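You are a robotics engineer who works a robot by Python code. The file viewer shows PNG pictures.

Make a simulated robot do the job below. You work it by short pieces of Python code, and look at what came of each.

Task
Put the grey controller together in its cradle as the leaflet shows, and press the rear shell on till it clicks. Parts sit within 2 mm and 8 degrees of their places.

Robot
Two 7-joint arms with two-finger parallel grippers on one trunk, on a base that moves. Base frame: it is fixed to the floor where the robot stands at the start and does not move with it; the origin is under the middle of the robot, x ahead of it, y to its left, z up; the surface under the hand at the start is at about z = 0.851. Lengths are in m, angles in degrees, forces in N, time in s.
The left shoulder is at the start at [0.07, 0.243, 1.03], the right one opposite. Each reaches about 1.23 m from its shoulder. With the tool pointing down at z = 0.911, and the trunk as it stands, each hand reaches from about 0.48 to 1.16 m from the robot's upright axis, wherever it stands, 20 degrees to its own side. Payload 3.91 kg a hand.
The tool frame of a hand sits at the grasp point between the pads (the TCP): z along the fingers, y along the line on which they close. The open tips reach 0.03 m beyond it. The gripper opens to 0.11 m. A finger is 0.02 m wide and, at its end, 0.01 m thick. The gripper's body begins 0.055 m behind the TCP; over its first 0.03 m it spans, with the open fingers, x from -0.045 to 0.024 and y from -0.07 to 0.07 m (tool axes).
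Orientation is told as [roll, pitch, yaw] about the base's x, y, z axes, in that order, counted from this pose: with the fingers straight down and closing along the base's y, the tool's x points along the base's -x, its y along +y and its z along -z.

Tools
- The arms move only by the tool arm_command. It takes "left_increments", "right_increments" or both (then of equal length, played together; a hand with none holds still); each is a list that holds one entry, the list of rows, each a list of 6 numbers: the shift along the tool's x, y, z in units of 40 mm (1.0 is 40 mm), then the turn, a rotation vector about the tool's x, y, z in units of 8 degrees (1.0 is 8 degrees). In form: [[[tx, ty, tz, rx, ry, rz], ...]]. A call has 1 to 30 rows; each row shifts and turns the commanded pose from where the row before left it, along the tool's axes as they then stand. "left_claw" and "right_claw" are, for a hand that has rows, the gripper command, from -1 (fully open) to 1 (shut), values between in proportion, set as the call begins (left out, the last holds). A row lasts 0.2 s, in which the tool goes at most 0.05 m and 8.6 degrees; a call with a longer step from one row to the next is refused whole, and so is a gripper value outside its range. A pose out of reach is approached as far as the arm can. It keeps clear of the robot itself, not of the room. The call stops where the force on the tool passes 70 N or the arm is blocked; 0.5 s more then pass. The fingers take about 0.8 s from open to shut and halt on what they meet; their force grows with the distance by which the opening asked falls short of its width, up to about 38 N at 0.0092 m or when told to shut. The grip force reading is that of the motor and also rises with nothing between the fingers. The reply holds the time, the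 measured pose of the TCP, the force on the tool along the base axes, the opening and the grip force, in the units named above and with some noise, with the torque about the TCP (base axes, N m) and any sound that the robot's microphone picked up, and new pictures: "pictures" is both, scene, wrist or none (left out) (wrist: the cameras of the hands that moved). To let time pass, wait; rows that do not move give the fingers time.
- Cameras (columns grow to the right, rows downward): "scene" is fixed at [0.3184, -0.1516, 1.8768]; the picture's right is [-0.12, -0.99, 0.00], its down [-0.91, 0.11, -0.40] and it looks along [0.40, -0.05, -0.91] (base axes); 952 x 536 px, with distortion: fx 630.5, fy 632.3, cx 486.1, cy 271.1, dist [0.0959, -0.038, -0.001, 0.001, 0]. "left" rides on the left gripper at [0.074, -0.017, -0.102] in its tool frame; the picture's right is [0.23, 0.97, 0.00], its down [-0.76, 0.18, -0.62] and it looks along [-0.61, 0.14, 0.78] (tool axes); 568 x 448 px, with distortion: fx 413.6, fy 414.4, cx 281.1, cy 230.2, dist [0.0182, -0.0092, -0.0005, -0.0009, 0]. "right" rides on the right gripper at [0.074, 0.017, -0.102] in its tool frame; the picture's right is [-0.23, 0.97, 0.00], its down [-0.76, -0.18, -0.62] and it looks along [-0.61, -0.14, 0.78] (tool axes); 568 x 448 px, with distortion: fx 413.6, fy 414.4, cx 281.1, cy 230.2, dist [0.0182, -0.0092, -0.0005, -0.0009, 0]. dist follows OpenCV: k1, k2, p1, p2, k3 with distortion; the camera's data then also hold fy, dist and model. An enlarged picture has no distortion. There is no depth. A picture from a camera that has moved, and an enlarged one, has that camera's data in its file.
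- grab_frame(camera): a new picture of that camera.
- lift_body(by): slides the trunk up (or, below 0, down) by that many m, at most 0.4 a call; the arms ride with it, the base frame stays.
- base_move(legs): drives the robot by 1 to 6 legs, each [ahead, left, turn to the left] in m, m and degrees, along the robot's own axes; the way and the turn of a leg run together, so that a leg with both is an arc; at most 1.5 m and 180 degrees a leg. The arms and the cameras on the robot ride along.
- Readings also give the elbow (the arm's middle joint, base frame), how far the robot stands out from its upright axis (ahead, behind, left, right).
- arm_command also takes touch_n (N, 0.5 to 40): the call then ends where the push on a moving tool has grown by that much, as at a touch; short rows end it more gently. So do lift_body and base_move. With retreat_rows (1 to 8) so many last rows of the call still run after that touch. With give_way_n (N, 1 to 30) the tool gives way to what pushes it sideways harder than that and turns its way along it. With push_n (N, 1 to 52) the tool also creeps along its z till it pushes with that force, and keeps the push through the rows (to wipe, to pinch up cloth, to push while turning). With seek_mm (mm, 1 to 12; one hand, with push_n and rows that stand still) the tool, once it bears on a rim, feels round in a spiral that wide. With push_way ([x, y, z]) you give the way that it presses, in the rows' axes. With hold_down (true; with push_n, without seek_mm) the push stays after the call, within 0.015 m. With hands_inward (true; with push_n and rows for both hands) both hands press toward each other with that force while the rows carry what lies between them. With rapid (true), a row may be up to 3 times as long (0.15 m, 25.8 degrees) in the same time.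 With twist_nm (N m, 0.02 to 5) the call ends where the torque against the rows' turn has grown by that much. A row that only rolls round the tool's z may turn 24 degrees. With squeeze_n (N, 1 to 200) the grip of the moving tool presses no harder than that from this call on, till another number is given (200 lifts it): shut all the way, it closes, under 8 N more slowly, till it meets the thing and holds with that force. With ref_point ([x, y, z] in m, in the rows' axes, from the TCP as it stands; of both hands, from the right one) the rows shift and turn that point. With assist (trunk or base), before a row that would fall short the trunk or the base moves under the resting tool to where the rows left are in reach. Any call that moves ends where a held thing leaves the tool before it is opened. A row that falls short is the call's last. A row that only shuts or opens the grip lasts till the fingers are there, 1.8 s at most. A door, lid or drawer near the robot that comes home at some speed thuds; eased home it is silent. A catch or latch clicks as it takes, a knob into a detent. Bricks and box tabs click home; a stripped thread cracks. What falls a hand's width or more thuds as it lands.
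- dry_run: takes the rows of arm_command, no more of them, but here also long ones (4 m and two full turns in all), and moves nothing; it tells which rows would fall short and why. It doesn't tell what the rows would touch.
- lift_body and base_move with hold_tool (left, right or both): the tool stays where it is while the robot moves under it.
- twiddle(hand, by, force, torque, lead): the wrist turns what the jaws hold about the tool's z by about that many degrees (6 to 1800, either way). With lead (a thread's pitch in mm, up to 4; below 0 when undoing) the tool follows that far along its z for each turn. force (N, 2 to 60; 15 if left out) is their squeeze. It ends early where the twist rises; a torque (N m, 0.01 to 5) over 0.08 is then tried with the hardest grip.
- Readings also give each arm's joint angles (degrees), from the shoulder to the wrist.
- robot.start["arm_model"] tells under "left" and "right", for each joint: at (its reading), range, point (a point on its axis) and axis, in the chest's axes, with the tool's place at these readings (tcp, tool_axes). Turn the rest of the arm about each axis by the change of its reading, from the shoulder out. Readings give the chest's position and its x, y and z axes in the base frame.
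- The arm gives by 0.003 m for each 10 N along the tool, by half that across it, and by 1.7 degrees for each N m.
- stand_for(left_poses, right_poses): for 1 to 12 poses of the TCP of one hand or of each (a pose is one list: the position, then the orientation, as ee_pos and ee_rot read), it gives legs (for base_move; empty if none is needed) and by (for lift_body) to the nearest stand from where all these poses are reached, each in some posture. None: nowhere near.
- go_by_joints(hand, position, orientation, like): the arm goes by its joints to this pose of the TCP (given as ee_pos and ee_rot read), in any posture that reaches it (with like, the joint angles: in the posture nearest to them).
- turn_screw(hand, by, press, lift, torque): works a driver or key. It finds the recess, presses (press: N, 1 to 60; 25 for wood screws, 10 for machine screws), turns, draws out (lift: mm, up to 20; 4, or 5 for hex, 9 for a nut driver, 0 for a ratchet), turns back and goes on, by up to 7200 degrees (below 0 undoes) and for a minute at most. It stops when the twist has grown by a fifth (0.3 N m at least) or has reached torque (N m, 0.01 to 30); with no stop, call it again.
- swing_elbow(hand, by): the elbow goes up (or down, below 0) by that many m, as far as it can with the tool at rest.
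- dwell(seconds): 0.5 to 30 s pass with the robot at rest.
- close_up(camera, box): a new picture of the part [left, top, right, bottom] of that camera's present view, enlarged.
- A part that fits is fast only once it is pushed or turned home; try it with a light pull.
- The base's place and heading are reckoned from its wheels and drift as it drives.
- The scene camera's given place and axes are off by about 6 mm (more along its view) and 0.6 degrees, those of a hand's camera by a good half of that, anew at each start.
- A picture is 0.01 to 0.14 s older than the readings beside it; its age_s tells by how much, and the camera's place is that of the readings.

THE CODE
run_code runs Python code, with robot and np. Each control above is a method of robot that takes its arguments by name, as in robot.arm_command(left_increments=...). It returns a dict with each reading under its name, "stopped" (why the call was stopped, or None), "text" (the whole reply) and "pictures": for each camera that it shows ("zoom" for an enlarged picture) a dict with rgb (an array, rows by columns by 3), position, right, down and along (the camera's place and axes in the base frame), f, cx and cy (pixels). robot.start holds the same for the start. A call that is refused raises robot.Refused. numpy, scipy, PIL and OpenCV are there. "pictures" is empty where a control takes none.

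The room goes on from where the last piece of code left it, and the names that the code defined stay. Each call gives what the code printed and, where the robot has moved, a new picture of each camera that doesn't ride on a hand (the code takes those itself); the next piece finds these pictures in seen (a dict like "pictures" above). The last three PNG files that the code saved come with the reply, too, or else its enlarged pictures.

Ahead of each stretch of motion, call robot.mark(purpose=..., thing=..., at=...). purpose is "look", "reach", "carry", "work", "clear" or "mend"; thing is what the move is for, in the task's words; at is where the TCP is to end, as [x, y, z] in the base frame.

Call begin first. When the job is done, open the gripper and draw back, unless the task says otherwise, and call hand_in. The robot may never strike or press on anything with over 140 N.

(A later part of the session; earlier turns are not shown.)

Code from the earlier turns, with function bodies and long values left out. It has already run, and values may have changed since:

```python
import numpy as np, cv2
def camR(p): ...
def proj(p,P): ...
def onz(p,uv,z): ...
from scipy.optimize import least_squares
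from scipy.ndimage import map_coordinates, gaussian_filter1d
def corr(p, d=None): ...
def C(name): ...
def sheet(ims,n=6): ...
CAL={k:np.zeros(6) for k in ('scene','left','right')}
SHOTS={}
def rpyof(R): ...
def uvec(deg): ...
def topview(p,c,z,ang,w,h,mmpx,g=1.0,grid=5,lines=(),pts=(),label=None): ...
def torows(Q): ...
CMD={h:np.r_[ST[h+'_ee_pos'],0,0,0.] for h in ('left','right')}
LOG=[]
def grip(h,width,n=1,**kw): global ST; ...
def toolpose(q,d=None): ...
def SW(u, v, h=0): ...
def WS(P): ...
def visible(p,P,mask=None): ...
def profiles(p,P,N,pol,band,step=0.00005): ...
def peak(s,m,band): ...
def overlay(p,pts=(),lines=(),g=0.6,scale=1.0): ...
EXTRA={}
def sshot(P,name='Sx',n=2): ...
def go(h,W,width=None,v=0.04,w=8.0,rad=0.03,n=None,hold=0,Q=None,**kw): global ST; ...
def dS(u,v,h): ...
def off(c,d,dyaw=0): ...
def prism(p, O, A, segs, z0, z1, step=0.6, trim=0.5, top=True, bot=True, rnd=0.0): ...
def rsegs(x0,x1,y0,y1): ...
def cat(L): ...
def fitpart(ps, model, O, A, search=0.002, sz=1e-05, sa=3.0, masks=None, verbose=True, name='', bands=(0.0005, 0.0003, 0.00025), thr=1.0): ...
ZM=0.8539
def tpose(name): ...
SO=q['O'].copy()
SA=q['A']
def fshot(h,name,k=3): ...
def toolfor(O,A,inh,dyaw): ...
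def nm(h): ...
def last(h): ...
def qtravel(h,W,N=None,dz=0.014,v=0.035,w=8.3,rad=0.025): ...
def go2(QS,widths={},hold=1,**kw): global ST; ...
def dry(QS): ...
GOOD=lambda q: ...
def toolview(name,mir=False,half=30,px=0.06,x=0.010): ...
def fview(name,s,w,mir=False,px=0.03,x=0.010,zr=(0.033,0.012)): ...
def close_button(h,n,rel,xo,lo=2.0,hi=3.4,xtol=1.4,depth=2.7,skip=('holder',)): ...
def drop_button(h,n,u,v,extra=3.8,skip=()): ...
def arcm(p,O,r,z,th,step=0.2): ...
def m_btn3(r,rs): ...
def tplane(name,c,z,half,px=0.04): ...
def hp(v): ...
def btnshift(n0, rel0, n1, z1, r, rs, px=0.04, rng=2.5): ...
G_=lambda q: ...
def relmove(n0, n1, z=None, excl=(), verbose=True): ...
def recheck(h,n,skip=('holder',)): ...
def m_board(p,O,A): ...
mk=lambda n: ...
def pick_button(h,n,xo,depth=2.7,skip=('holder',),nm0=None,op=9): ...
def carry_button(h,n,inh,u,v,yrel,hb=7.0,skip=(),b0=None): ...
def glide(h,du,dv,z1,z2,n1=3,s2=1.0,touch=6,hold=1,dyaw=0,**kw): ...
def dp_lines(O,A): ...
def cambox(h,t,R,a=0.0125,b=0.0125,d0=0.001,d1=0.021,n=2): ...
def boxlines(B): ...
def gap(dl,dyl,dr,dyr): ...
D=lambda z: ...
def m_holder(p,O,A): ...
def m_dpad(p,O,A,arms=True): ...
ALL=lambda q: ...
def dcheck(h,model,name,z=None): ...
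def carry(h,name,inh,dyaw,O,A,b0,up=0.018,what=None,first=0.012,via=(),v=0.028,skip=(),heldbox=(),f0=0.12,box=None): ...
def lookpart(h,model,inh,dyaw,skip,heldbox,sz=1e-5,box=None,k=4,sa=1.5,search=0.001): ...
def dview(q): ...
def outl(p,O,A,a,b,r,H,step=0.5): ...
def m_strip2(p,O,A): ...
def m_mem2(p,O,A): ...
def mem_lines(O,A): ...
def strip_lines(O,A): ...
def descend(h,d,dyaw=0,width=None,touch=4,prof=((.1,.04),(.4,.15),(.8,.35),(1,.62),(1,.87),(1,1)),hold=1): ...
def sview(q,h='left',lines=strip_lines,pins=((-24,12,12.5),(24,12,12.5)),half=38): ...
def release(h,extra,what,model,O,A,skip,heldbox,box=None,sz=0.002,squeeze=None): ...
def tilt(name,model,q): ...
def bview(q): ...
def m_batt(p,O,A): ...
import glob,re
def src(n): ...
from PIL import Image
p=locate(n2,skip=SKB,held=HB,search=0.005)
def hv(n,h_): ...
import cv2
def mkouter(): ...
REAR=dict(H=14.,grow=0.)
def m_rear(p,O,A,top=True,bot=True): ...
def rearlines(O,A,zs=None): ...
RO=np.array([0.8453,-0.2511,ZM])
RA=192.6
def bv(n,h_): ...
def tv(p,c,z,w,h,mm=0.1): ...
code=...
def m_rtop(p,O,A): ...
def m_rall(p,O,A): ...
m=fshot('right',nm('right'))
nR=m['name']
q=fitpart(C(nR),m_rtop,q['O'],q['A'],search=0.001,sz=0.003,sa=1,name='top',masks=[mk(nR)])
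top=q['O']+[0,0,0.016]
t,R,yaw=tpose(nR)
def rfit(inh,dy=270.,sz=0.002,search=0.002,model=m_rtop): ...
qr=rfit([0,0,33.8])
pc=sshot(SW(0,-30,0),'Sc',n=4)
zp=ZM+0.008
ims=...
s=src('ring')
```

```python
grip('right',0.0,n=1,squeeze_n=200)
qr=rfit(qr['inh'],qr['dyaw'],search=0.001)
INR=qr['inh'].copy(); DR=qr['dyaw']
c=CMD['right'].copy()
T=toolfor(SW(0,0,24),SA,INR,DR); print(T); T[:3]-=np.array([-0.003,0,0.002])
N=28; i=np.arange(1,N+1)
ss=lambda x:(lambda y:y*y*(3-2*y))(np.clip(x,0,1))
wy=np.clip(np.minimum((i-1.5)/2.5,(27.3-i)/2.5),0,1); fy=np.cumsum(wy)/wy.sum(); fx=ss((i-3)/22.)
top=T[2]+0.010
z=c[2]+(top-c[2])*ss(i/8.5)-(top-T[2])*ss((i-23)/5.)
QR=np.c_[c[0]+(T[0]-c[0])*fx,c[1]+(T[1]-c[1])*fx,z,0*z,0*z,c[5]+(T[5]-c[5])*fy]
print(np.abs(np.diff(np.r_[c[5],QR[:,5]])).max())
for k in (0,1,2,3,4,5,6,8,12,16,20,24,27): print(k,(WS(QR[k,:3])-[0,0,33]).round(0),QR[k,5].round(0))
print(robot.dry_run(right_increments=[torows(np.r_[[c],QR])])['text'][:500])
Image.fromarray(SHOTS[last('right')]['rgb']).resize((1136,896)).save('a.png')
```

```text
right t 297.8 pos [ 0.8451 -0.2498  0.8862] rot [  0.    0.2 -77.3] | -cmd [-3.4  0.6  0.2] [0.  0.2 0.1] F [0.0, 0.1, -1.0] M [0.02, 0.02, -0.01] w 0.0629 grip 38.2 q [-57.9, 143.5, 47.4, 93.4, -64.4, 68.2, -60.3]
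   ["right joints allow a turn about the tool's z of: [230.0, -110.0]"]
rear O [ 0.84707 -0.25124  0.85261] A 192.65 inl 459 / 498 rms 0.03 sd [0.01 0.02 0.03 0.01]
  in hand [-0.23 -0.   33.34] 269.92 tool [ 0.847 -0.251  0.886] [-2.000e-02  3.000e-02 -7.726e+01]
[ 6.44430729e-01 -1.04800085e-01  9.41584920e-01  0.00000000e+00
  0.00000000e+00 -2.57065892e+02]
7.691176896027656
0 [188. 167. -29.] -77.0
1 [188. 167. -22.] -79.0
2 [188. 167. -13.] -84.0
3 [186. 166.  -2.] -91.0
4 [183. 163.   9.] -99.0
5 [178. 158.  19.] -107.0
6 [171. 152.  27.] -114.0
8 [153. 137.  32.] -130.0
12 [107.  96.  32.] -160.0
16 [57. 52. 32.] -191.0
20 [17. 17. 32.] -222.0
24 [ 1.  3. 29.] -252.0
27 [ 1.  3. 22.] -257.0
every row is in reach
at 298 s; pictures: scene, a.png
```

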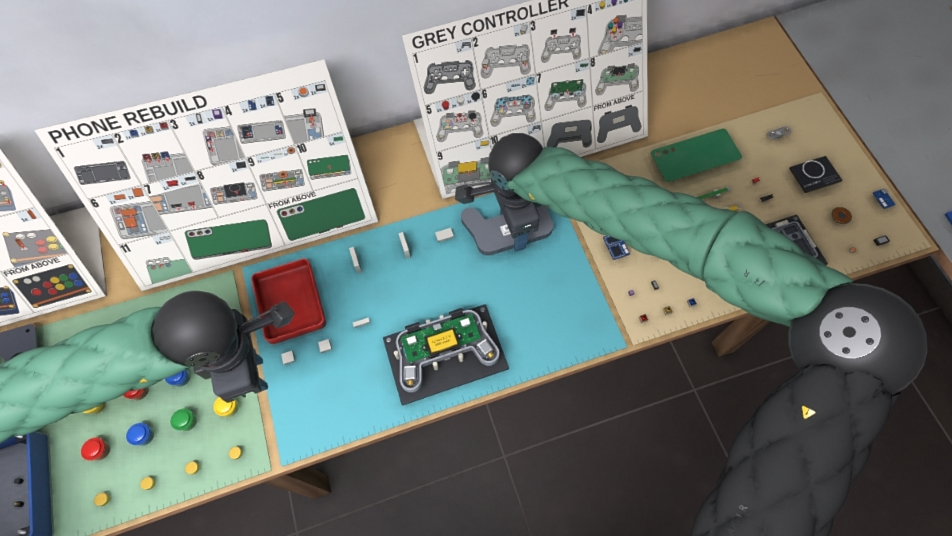

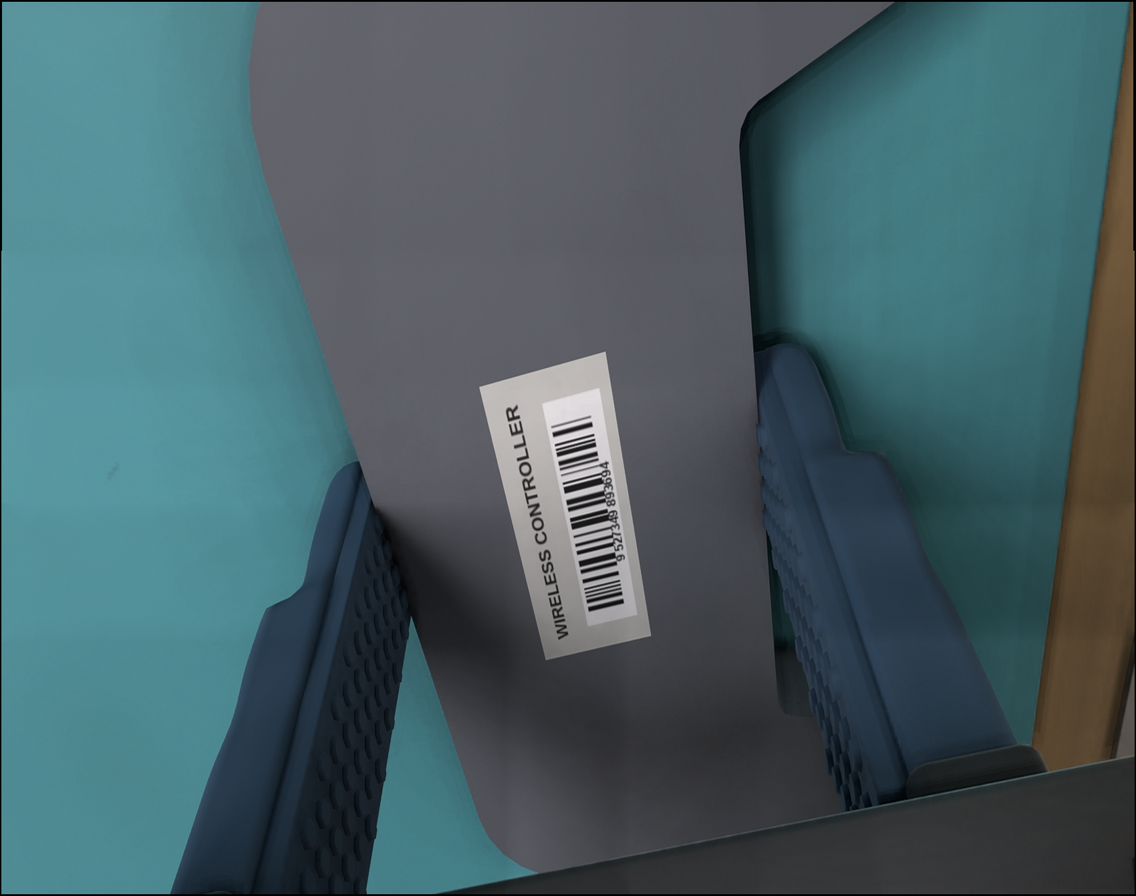

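```python
robot.mark(purpose='carry',thing='rear shell',at=[float(x) for x in toolfor(SW(0,0,10),SA,INR,DR)[:3]])
go('right',None,Q=list(QR),hold=1)
qr=rfit(INR,DR,search=0.001); print(WS(qr['O']),qr['A']-SA)
Image.fromarray(SHOTS[last('right')]['rgb']).resize((1136,896)).save('a.png')
pr=sshot(SW(0,-25,20),'Sr',n=4); Image.fromarray(pr['rgb']).resize((1428,805),Image.LANCZOS).save('b.png')
```

```text
29 rows
right t 303.7 pos [ 0.6445 -0.1048  0.9408] rot [ 0.000e+00 -2.000e-01 -2.568e+02] | -cmd [-2.9  0.   1.2] [ 0.  -0.2  0.3] F [0.8, 0.3, -0.3] M [0.0, 0.0, -0.02] w 0.0629 grip 38.3 q [-49.0, 145.4, 53.1, 119.6, -65.0, 66.1, 145.5]
   ["right joints allow a turn about the tool's z of: [20.0, -320.0]"]
rear O [ 0.64417 -0.10493  0.90579] A 13.15 inl 461 / 499 rms 0.04 sd [0.01 0.03 0.03 0.02]
  in hand [-1.200e-01  2.000e-02  3.329e+01] 269.9 tool [ 0.6442 -0.1051  0.9391] [-9.0000e-02 -6.0000e-02  1.0325e+02]
[ 0.29714803 -0.28693033 21.55367891] 0.2997307518383927
at 304 s; pictures: scene, a.png, b.png
```

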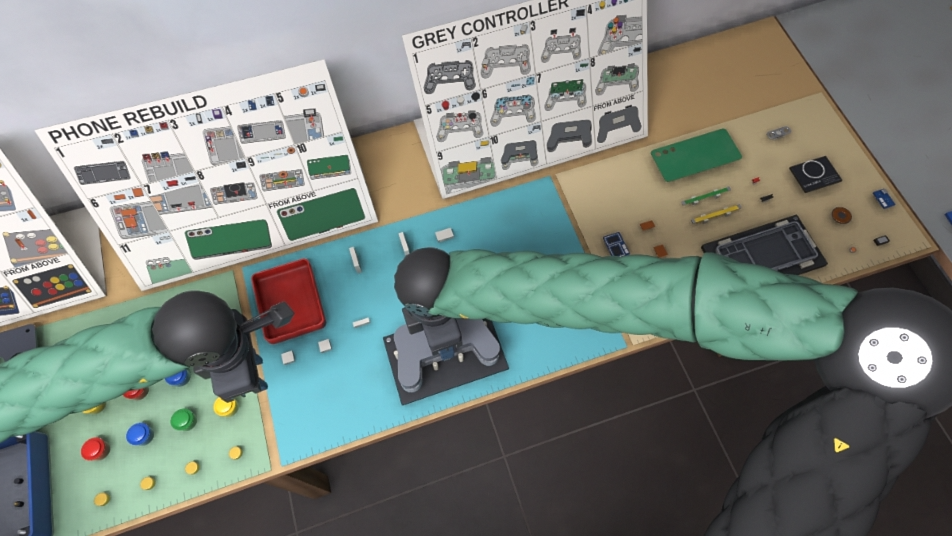

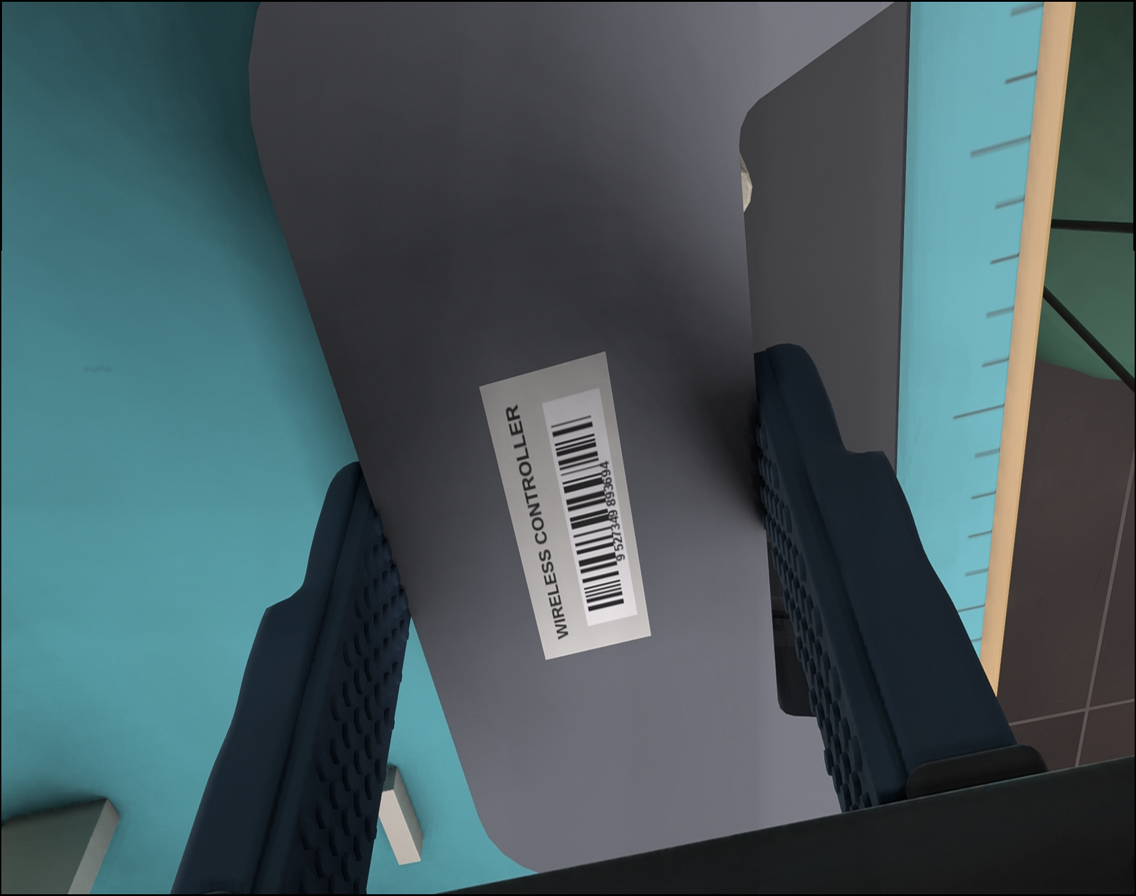

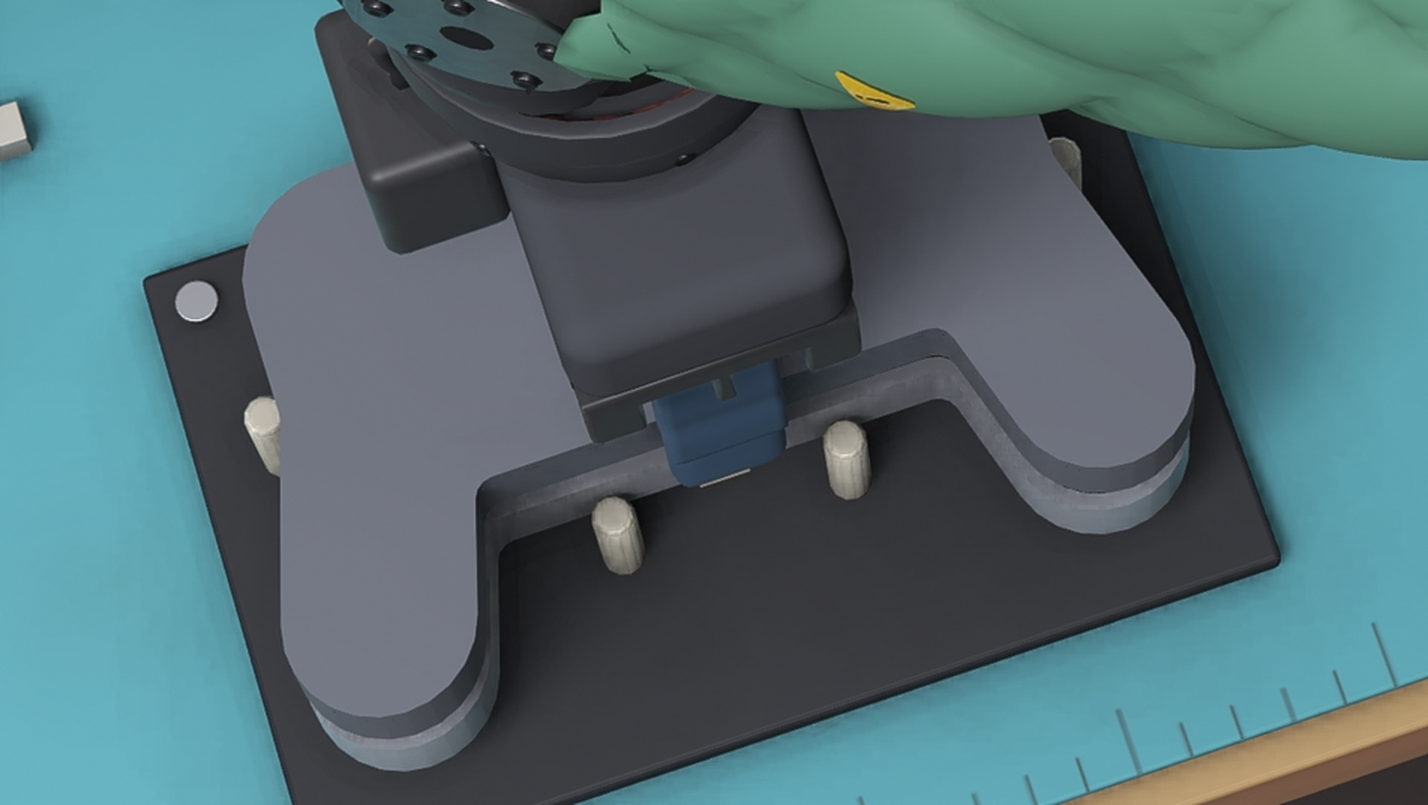

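```python
nH=last('right')
SO0,SA0=SO.copy(),SA
def samp(p,P):
    uv=proj(p,P.reshape(-1,3)).astype(np.float32); g=p['rgb'].astype(np.float32)
    return cv2.remap(g,uv[:,0].reshape(P.shape[:2]),uv[:,1].reshape(P.shape[:2]),cv2.INTER_LINEAR)
def grid(us,vs,z):
    U,V=np.meshgrid(us,vs); P=SO0+(U[...,None]*uvec(SA0-90)+V[...,None]*uvec(SA0))/1000; P[...,2]=z; return P
def marks(p):
    out={}
    us=np.arange(-72,48,0.05); g=samp(p,grid(us,np.arange(-102.5,-99.5,0.2),ZM))[...,1].mean(0); d=gaussian_filter1d(g,60)-gaussian_filter1d(g,3); T=[]
    for k in range(-6,5):
        w=np.abs(us-(10*k+5))<2.0; w&=True; dd=np.clip(d[w]-0.4*d[w].max(),0,None); T.append((us[w]*dd).sum()/dd.sum())
    out['ticks']=np.array(T)
    for nme,v0,z,ch,sg,ul in (('mat',-104,ZM,0,-1,(-60,-40,-20,0,20,40)),('plate',-75,ZM+0.008,1,-1,(-30,-20,-10,0,10,20,30))):
        vs=np.arange(v0-3,v0+3,0.04); E=[]
        for u in ul:
            g=samp(p,grid(np.arange(u-2,u+2,0.2),vs,z))[...,ch].mean(1); d=sg*gaussian_filter1d(g,3,order=1); dd=np.clip(d-0.5*d.max(),0,None); E.append((vs*dd).sum()/dd.sum())
        out[nme]=np.polyfit(ul,E,1); out[nme+'_r']=np.std(E-np.polyval(out[nme],ul))
    return out
for n in ('L169','L170','L172','L173','L175',nH):
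    o=marks(C(n)); print(n,o['ticks'].round(2),o['mat'].round(4),o['plate'].round(4),round(o['mat_r'],2),round(o['plate_r'],2))
Image.fromarray(sheet([topview(C(n),SW(-10,-85,0)[:2],ZM,SA,150,60,0.1,grid=10,g=0.8) for n in ('L169',nH)],1)).save('a.png')
```

```text
L169 [-55.02 -44.95 -35.07 -24.92 -14.94  -5.05   5.13  15.05  25.02  35.18
  45.04] [-4.400000e-03 -1.042876e+02] [-4.50000e-03 -7.51609e+01] 0.0 0.0
L170 [-54.83 -44.79 -34.92 -24.78 -14.82  -4.95   5.23  15.15  25.08  35.26
  45.12] [-5.200000e-03 -1.042405e+02] [-5.3000e-03 -7.5108e+01] 0.0 0.01
L172 [-54.71 -44.67 -34.81 -24.69 -14.73  -4.86   5.3   15.21  25.14  35.31
  45.17] [-5.600000e-03 -1.041773e+02] [-5.50000e-03 -7.50664e+01] 0.0 0.01
L173 [-54.58 -44.56 -34.71 -24.6  -14.65  -4.79   5.38  15.28  25.21  35.38
  45.24] [-6.100000e-03 -1.042006e+02] [-6.10000e-03 -7.50661e+01] 0.01 0.01
L175 [-55.   -44.95 -35.06 -24.91 -14.93  -5.04   5.15  15.08  25.03  35.19
  45.09] [-4.900000e-03 -1.043765e+02] [-5.10000e-03 -7.51477e+01] 0.0 0.0
code231:12: RuntimeWarning: invalid value encountered in scalar divide
  w=np.abs(us-(10*k+5))<2.0; w&=True; dd=np.clip(d[w]-0.4*d[w].max(),0,None); T.append((us[w]*dd).sum()/dd.sum())
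code231:17: RuntimeWarning: invalid value encountered in scalar divide
  g=samp(p,grid(np.arange(u-2,u+2,0.2),vs,z))[...,ch].mean(1); d=sg*gaussian_filter1d(g,3,order=1); dd=np.clip(d-0.5*d.max(),0,None); E.append((vs*dd).sum()/dd.sum())
R179 [-53.21 -43.17 -33.35 -23.36 -13.46  -3.68   6.35  16.16  26.86  33.35
    nan] [nan nan] [-5.40000e-03 -7.36792e+01] nan 0.0
at 304 s; pictures: a.png
```

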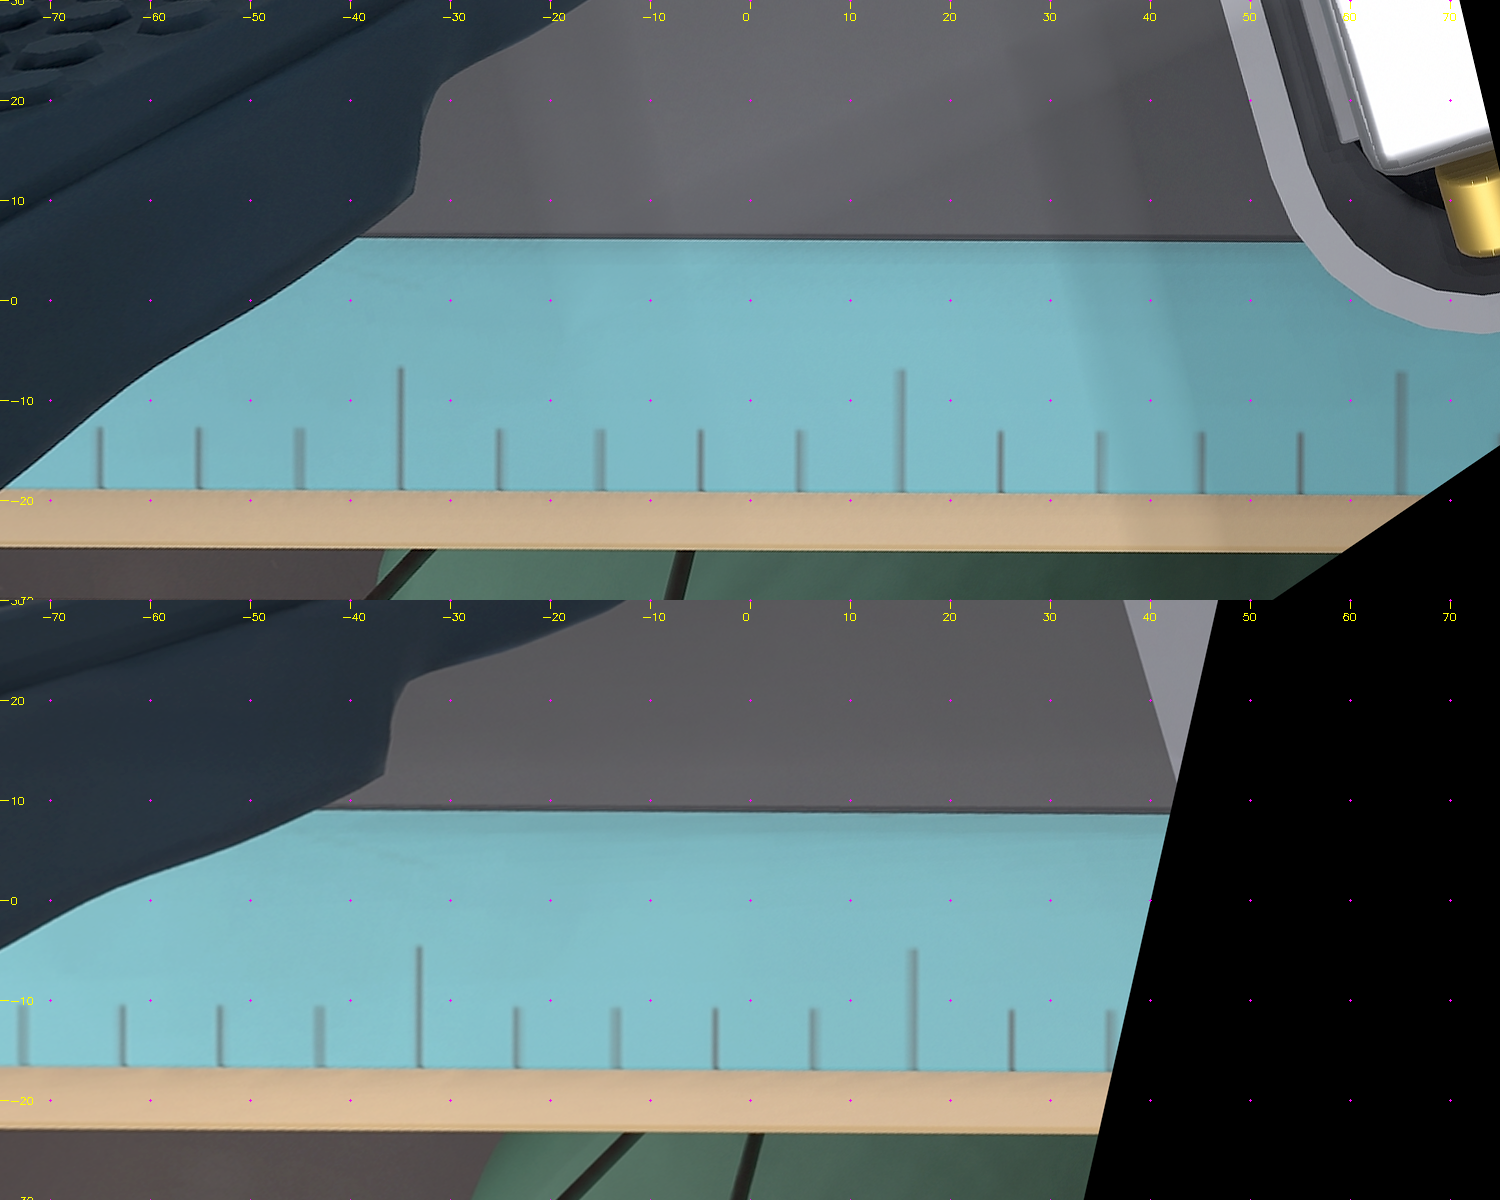

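```python
code='''
def feats(p,ref=None,du=0,dv=0):
    # world points of the ruler ticks, the mat's edge and the cradle plate's edge as this picture shows them
    F=[]; us=np.arange(-72,30,0.05); vt=-101+dv
    g=samp(p,grid(us,np.arange(vt-1.2,vt+1.2,0.2),ZM))[...,1].mean(0); d=gaussian_filter1d(g,60)-gaussian_filter1d(g,3)
    for k in range(-6,2):
        w=np.abs(us-(10*k+5+du))<2.8; dd=np.clip(d[w]-0.4*d[w].max(),0,None); F.append(grid([(us[w]*dd).sum()/dd.sum()],[vt],ZM)[0,0])
    for v0,z,ch,ul in ((-104.2,ZM,0,(-60,-40,-20,0,20)),(-75.1,ZM+0.008,1,(-25,-10,5,20))):
        vs=np.arange(v0+dv-3,v0+dv+3,0.04)
        for u in ul:
            g=samp(p,grid(np.arange(u-2,u+2,0.2),vs,z))[...,ch].mean(1); d=-gaussian_filter1d(g,3,order=1); dd=np.clip(d-0.5*d.max(),0,None); F.append(grid([u],[(vs*dd).sum()/dd.sum()],z)[0,0])
    return np.array(F)
def fvals(F):
    u=(F-SO0)@uvec(SA0-90)*1e3; v=(F-SO0)@uvec(SA0)*1e3
    return np.r_[u[:8]-0.0051*(v[:8]+101),v[8:]+0.0051*u[8:]]
def scenefit(O,A,n=3):
    p=sshot(SW(0,-25,20),'Sr',n=n); mod=lambda p,O,A:(lambda P,N,pol:(lambda L:(lambda k:(P[k],N[k],pol[k]))(((L[:,1]<-25)&(np.abs(L[:,0])>33))|((L[:,0]<-60)&(L[:,1]<28))|((L[:,0]>60)&(L[:,1]<0))))(np.c_[(P-O)@uvec(A-90),(P-O)@uvec(A)]*1e3))(*m_rear(p,O,A,bot=False))
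    q=fitpart(p,mod,O,A,search=0.002,sz=1e-5,sa=1,name='scene rear',bands=(0.0006,0.0004,0.0004),verbose=False); q['p']=p; return q
def rpose(n,inh,dyaw,scene=True):
    sh=SHOTS[n]; sh['dd']=np.zeros(6); Rn=camR(sh['nom']); F=feats(C(n),du=1,dv=1.2); qs=None
    for it in range(3):
        uv=proj(C(n),F)
        def pose(y):
            q=corr(sh,CAL['right']+y*1e-3); t,R=toolpose(q); return q,t+R@inh/1000,rpyof(R)[2]+dyaw
        def f(y):
            q,O,A=pose(y); e=np.r_[(fvals(onz(q,uv,F[:,2]))-FREF)/0.07,y[:3]/3,(Rn.T@y[3:])/(np.radians([.12,.12,1.])*1e3)]
            if qs is not None:
                D=qs['O']+[0,0,0.016]-qs['p']['position']; d=O-qs['O']; e=np.r_[e,(d[:2]-D[:2]*d[2]/D[2])*1e3/0.1,((A-qs['A']+180)%360-180)/0.04]
            return e
        s=least_squares(f,sh['dd']*1e3,loss='soft_l1'); sh['dd']=s.x*1e-3; q,O,A=pose(s.x); A=(A+180)%360-180
        if it==1:
            print('hand only',WS(O).round(2),round(A-SA,2),'res',(np.abs(s.fun[:17]).max()*0.07).round(2))
            if scene: qs=scenefit(O,A); print('scene at that height',WS(qs['O']).round(2),round(qs['A']-SA,2),'frac',round(qs['frac'],2))
        F=feats(C(n))
    print('joint',WS(O).round(2),round(A-SA,2),'tilt',rpyof(toolpose(q)[1]).round(2)[:2],'res',s.fun[-3:].round(1)); return dict(O=O,A=A,qs=qs)
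'''
open('lib40.py','w').write(code); exec(code)
FR=np.array([fvals(feats(C(n))) for n in ('L169','L170','L171','L174','L175')]); FREF=FR.mean(0); print(FREF.round(2),FR.std(0).round(2))
INR=np.array([-0.15,0.01,33.3]); DR=269.9
rp=rpose(nH,INR,DR)
p=rp['qs']['p']; Image.fromarray(overlay(p,lines=rearlines(rp['O'],rp['A'])+rearlines(SO,SA,zs=(10,)),scale=1.6)).save('a.png')
```

```text
[ -54.95  -44.9   -35.02  -24.87  -14.9    -5.01    5.17   15.09 -104.35
 -104.34 -104.33 -104.32 -104.32  -75.15  -75.15  -75.15  -75.14] [0.07 0.07 0.06 0.06 0.05 0.04 0.04 0.04 0.06 0.06 0.05 0.05 0.05 0.03
 0.02 0.02 0.01]
hand only [-0.27 -0.32 23.42] 0.49 res 0.08
Traceback (most recent call last):
  File "code232", line 40, in <module>
    rp=rpose(nH,INR,DR)
ValueError: too many values to unpack (expected 2)
at 304 s; pictures: 2659_zoom.png, 2660_zoom.png, 2661_zoom.png
```

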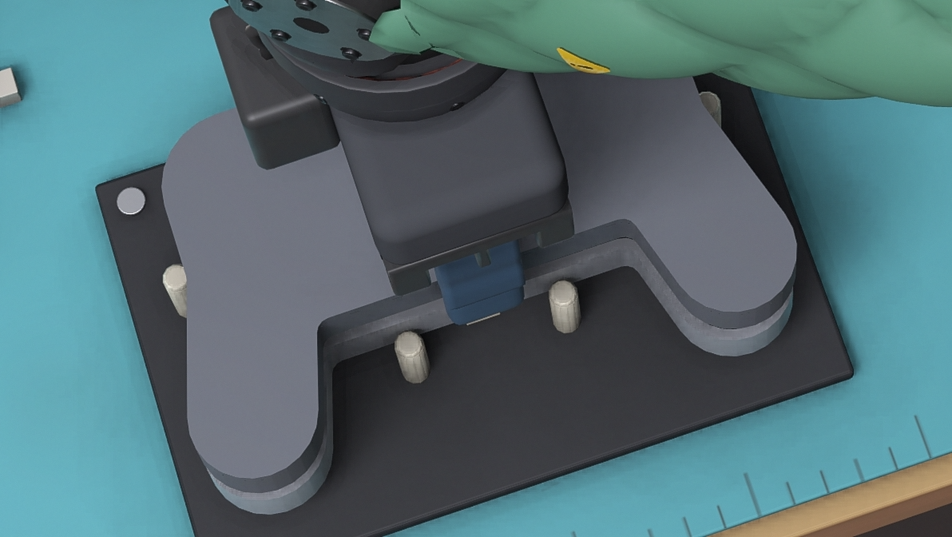

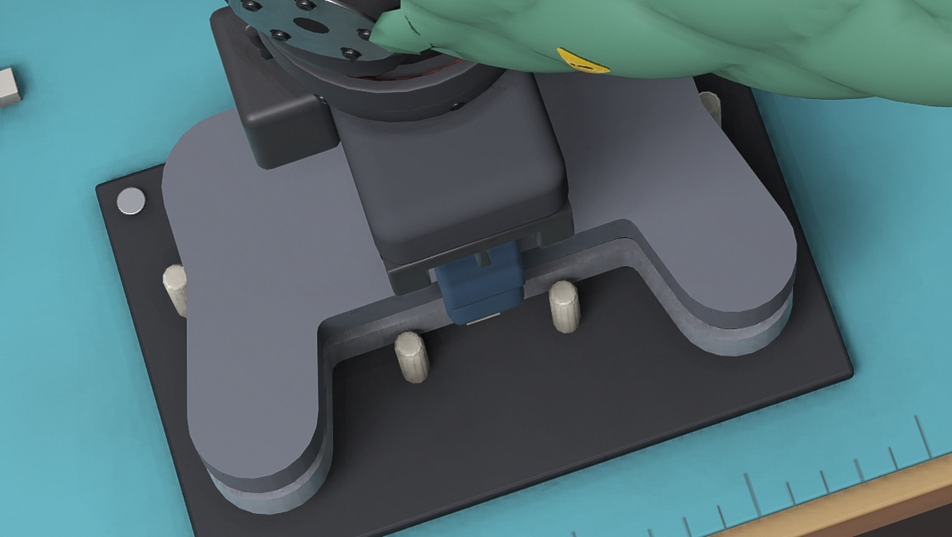

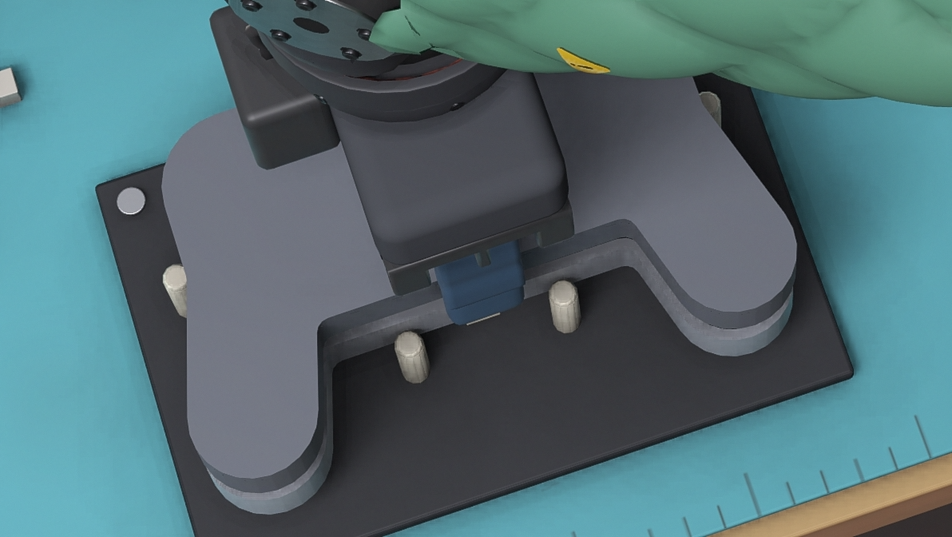

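```python
import traceback
try: scenefit(SW(0,0,23.4),SA,n=1)
except Exception as e:
    tb=e.__traceback__
    while tb: print(tb.tb_frame.f_code.co_name,tb.tb_lineno); tb=tb.tb_next
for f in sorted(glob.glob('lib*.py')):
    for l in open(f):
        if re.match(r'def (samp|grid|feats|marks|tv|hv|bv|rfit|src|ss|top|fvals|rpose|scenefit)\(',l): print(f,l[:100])
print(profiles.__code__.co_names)
s_=src('profiles'); print(s_[1] if s_ else '')
Image.fromarray(np.zeros((8,8,3),np.uint8)).save('a.png')
```

```text
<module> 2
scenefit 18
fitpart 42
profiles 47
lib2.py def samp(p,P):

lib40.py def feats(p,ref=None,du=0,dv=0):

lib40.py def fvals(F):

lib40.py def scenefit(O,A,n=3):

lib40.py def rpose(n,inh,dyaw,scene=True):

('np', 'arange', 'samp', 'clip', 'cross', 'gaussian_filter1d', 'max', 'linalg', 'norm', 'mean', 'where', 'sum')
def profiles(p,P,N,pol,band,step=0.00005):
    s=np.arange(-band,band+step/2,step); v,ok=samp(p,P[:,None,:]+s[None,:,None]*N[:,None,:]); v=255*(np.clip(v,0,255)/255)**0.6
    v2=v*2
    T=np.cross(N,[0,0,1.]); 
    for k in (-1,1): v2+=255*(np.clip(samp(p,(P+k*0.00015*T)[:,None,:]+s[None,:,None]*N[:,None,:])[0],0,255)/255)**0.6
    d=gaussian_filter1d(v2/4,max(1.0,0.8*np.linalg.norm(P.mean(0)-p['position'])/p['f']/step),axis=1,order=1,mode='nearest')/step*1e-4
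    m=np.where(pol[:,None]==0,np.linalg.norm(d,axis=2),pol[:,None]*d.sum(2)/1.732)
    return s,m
at 304 s; pictures: a.png
```

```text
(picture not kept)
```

```python
samp2=samp
t_=open('lib2.py').read(); exec(re.search(r'^def samp\([^\n]*\n(?:(?:[ \t]+[^\n]*|)\n)*',t_+'\n',flags=re.M).group(0))
code=open('lib40.py').read().replace('samp(','samp2('); open('lib40.py','w').write(code); exec(code)
rp=rpose(nH,INR,DR)
p=rp['qs']['p']; Image.fromarray(overlay(p,lines=rearlines(rp['O'],rp['A'],zs=(16,))+rearlines(SO,SA,zs=(10,)),scale=1.6)).save('a.png')
```

```text
hand only [-0.27 -0.32 23.42] 0.49 res 0.08
scene at that height [ 0.   -1.06 23.42] 0.29 frac 0.82
joint [ 0.05 -0.43 21.68] 0.29 tilt [ 1.   -0.22] res [ 0.4  0.2 -0.1]
at 304 s; pictures: a.png
```

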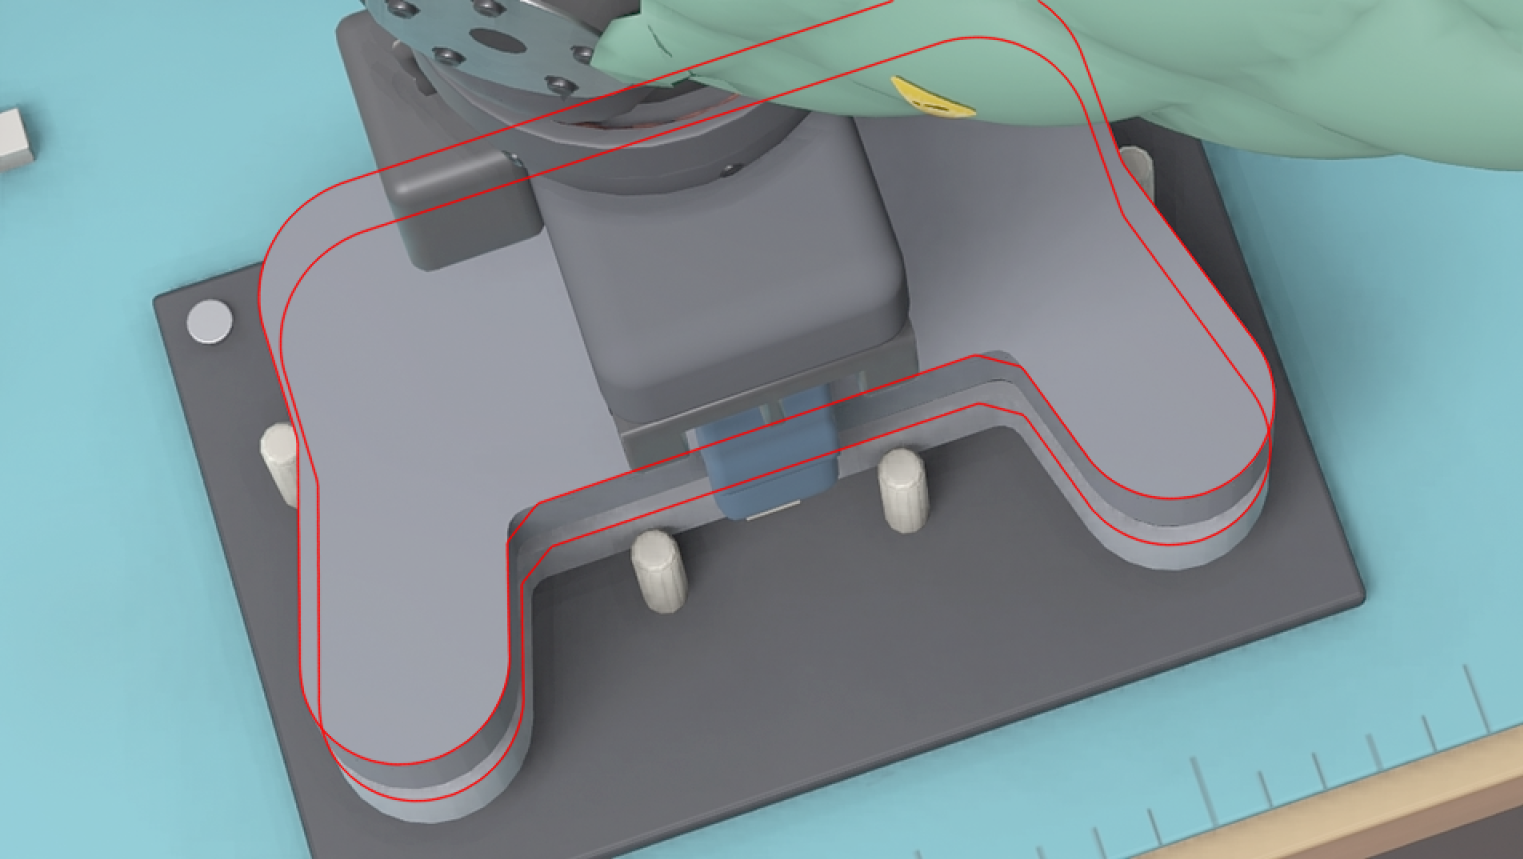

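```python
code=open('lib40.py').read().replace(",loss='soft_l1'","").replace("*1e3/0.1,","*1e3/0.25,"); open('lib40.py','w').write(code); exec(code)
r=descend('right',dS(0.1,0.45,-8.0),dyaw=-0.35,touch=5,prof=((.3,.15),(.7,.4),(1,.68),(1,.88),(1,1)))
qr=rfit(INR,DR,search=0.001)
rp=rpose(last('right'),INR,DR)
p=rp['qs']['p']; Image.fromarray(p['rgb']).resize((1428,805),Image.LANCZOS).save('a.png')
```

```text
6 rows
right t 305.1 pos [ 0.6453 -0.1034  0.9327] rot [   0.     0.  -257.2] | -cmd [-2.6  1.4  1.1] [0.  0.  0.2] F [0.5, -0.4, -1.1] M [-0.01, 0.0, 0.05] w 0.0629 grip 38.1 q [-49.3, 145.7, 52.6, 119.6, -65.5, 65.4, 146.2]
   ["right joints allow a turn about the tool's z of: [20.0, -320.0]"]
rear O [ 0.64353 -0.10543  0.89847] A 12.83 inl 458 / 498 rms 0.029 sd [0.01 0.02 0.03 0.01]
  in hand [-2.400e-01 -1.000e-02  3.338e+01] 269.93 tool [ 0.6436 -0.1056  0.9319] [3.000e-02 9.000e-02 1.029e+02]
hand only [-0.56 -0.07 16.28] 0.03 res 0.1
scene at that height [-0.35 -0.75 16.27] -0.18 frac 0.57
joint [-0.3  -0.21 15.65] -0.13 tilt [0.42 0.09] res [1.3 0.2 1.2]
at 305 s; pictures: scene, a.png
```

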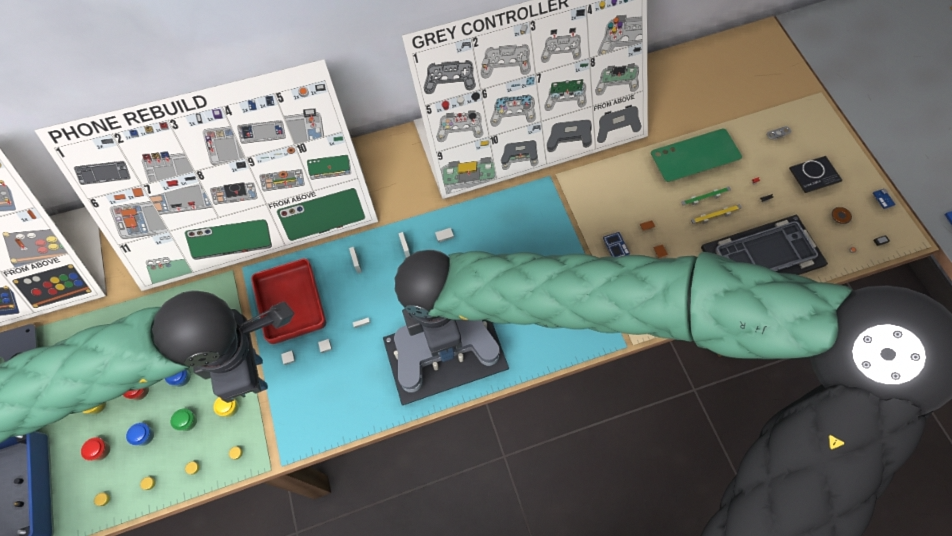

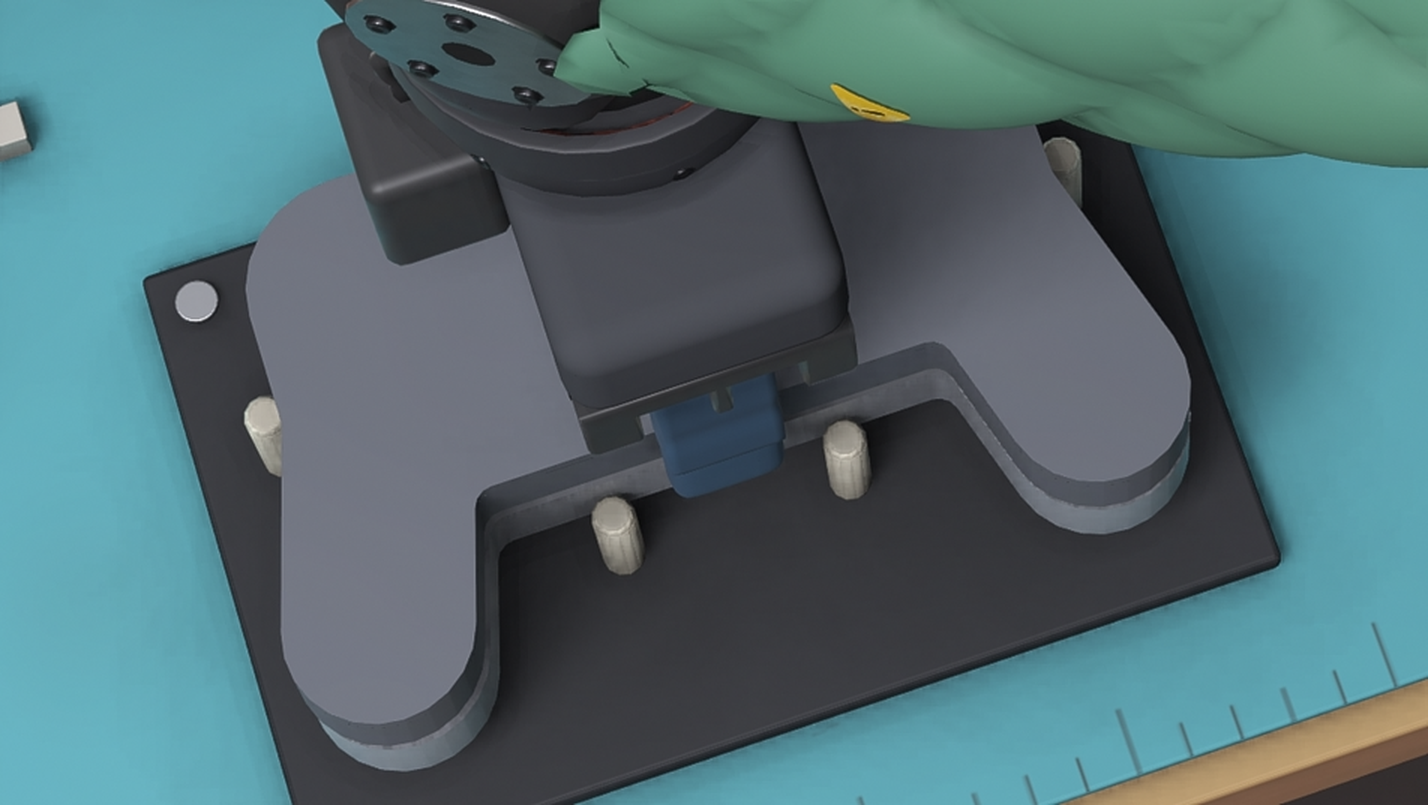

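```python
r=glide('right',0.25,0.2,2.0,5.0,n1=2,s2=1.0,touch=6,dyaw=0.05)
print([l for l in r['text'].split('\n') if 'sound' in l or 'heard' in l or 'click' in l or 'stopped' in l])
qr=rfit(INR,DR,search=0.001)
rp=rpose(last('right'),qr['inh'],qr['dyaw'])
p=rp['qs']['p']; Image.fromarray(p['rgb']).resize((1428,805),Image.LANCZOS).save('a.png')
```

```text
8 rows
right t 306.9 pos [ 0.6448 -0.1045  0.9269] rot [ 0.000e+00  1.000e-01 -2.573e+02] | -cmd [-3.3  0.5  2.3] [0.  0.1 0.1] F [0.5, -1.2, 2.9] M [-0.07, 0.0, -0.06] w 0.0629 grip 38.2 q [-49.9, 145.7, 52.7, 119.6, -66.2, 65.3, 146.5]
   ["right joints allow a turn about the tool's z of: [20.0, -320.0]", 'heard: snap']
['heard: snap']
rear O [ 0.64529 -0.1034   0.89239] A 12.68 inl 427 / 498 rms 0.034 sd [0.01 0.02 0.03 0.02]
  in hand [-2.200e-01 -1.000e-02  3.333e+01] 269.93 tool [ 0.6453 -0.1035  0.9257] [-3.0000e-02  1.3000e-01  1.0275e+02]
hand only [-0.18  0.58 10.4 ] 0.01 res 0.1
scene at that height [ 0.   -0.03 10.4 ] -0.18 frac 0.67
joint [0.03 0.44 9.84] -0.14 tilt [0.34 0.15] res [1.1 0.2 1. ]
at 307 s; pictures: scene, a.png
```

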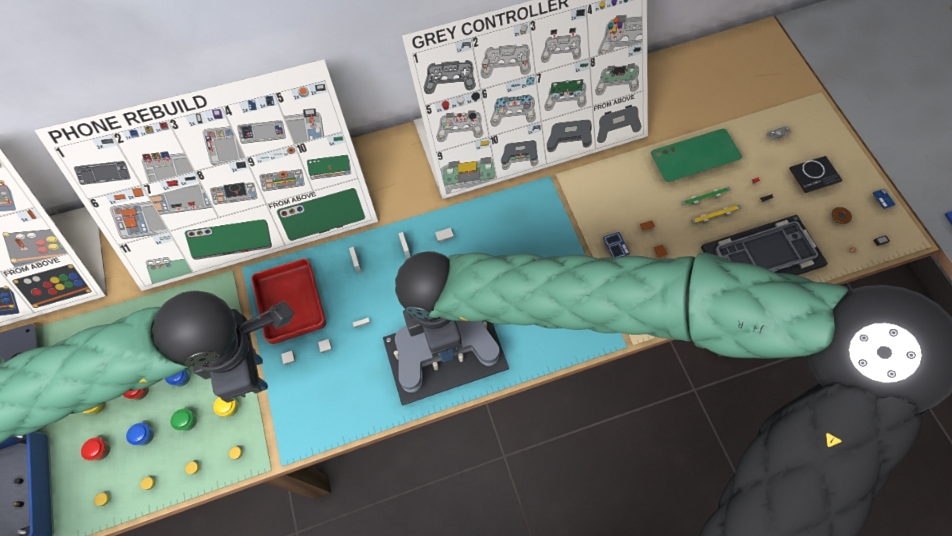

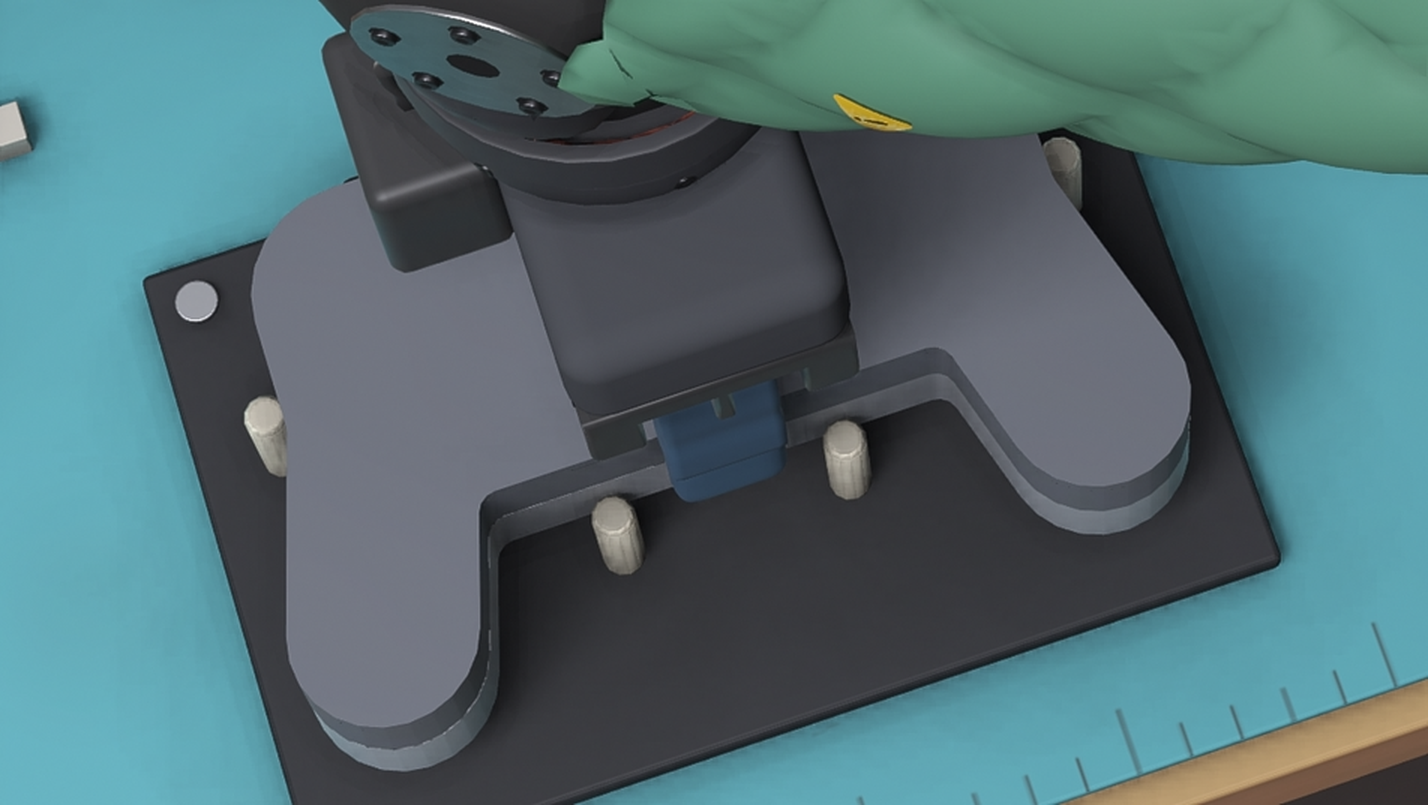

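```python
print([(round(r_['time'],1),[l for l in r_['text'].split('\n') if 'heard' in l]) for _,_,r_ in LOG if 'heard' in r_['text']])
c0=CMD['right'].copy(); t,_,_=tpose(last('right'))
robot.mark(purpose='work',thing='rear shell',at=[float(x) for x in t])
r=go('right',None,Q=[off(c0,[0,0,-d/1000]) for d in (1.2,2.6,4.0,5.0,5.6)],hold=2,touch_n=24)
print([l for l in r['text'].split('\n') if 'heard' in l or 'stopped' in l])
qr=rfit(INR,DR,search=0.001)
rp=rpose(last('right'),qr['inh'],qr['dyaw'])
p=rp['qs']['p']; Image.fromarray(p['rgb']).resize((1428,805),Image.LANCZOS).save('a.png'); pPress=p
```

```text
[(306.9, ['heard: snap'])]
7 rows
right t 308.5 pos [ 0.6448 -0.1045  0.9269] rot [-1.000e-01  1.000e-01 -2.573e+02] | -cmd [-3.3  0.5  7.9] [-0.1  0.1  0.1] F [2.8, -1.3, 15.1] M [-0.07, 0.11, -0.01] w 0.0629 grip 38.6 q [-49.9, 145.7, 52.6, 119.5, -66.1, 65.3, 146.4]
   ["right joints allow a turn about the tool's z of: [20.0, -320.0]"]
[]
rear O [ 0.64532 -0.10338  0.89232] A 12.67 inl 426 / 498 rms 0.034 sd [0.01 0.02 0.03 0.02]
  in hand [-2.100e-01 -1.000e-02  3.332e+01] 269.93 tool [ 0.6453 -0.1035  0.9256] [-3.0000e-02  1.2000e-01  1.0274e+02]
hand only [-0.17  0.56 10.38] 0.0 res 0.1
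scene at that height [ 1.000e-02 -5.000e-02  1.038e+01] -0.19 frac 0.66
joint [0.04 0.43 9.82] -0.15 tilt [0.34 0.14] res [1.1 0.2 1. ]
at 309 s; pictures: scene, a.png
```

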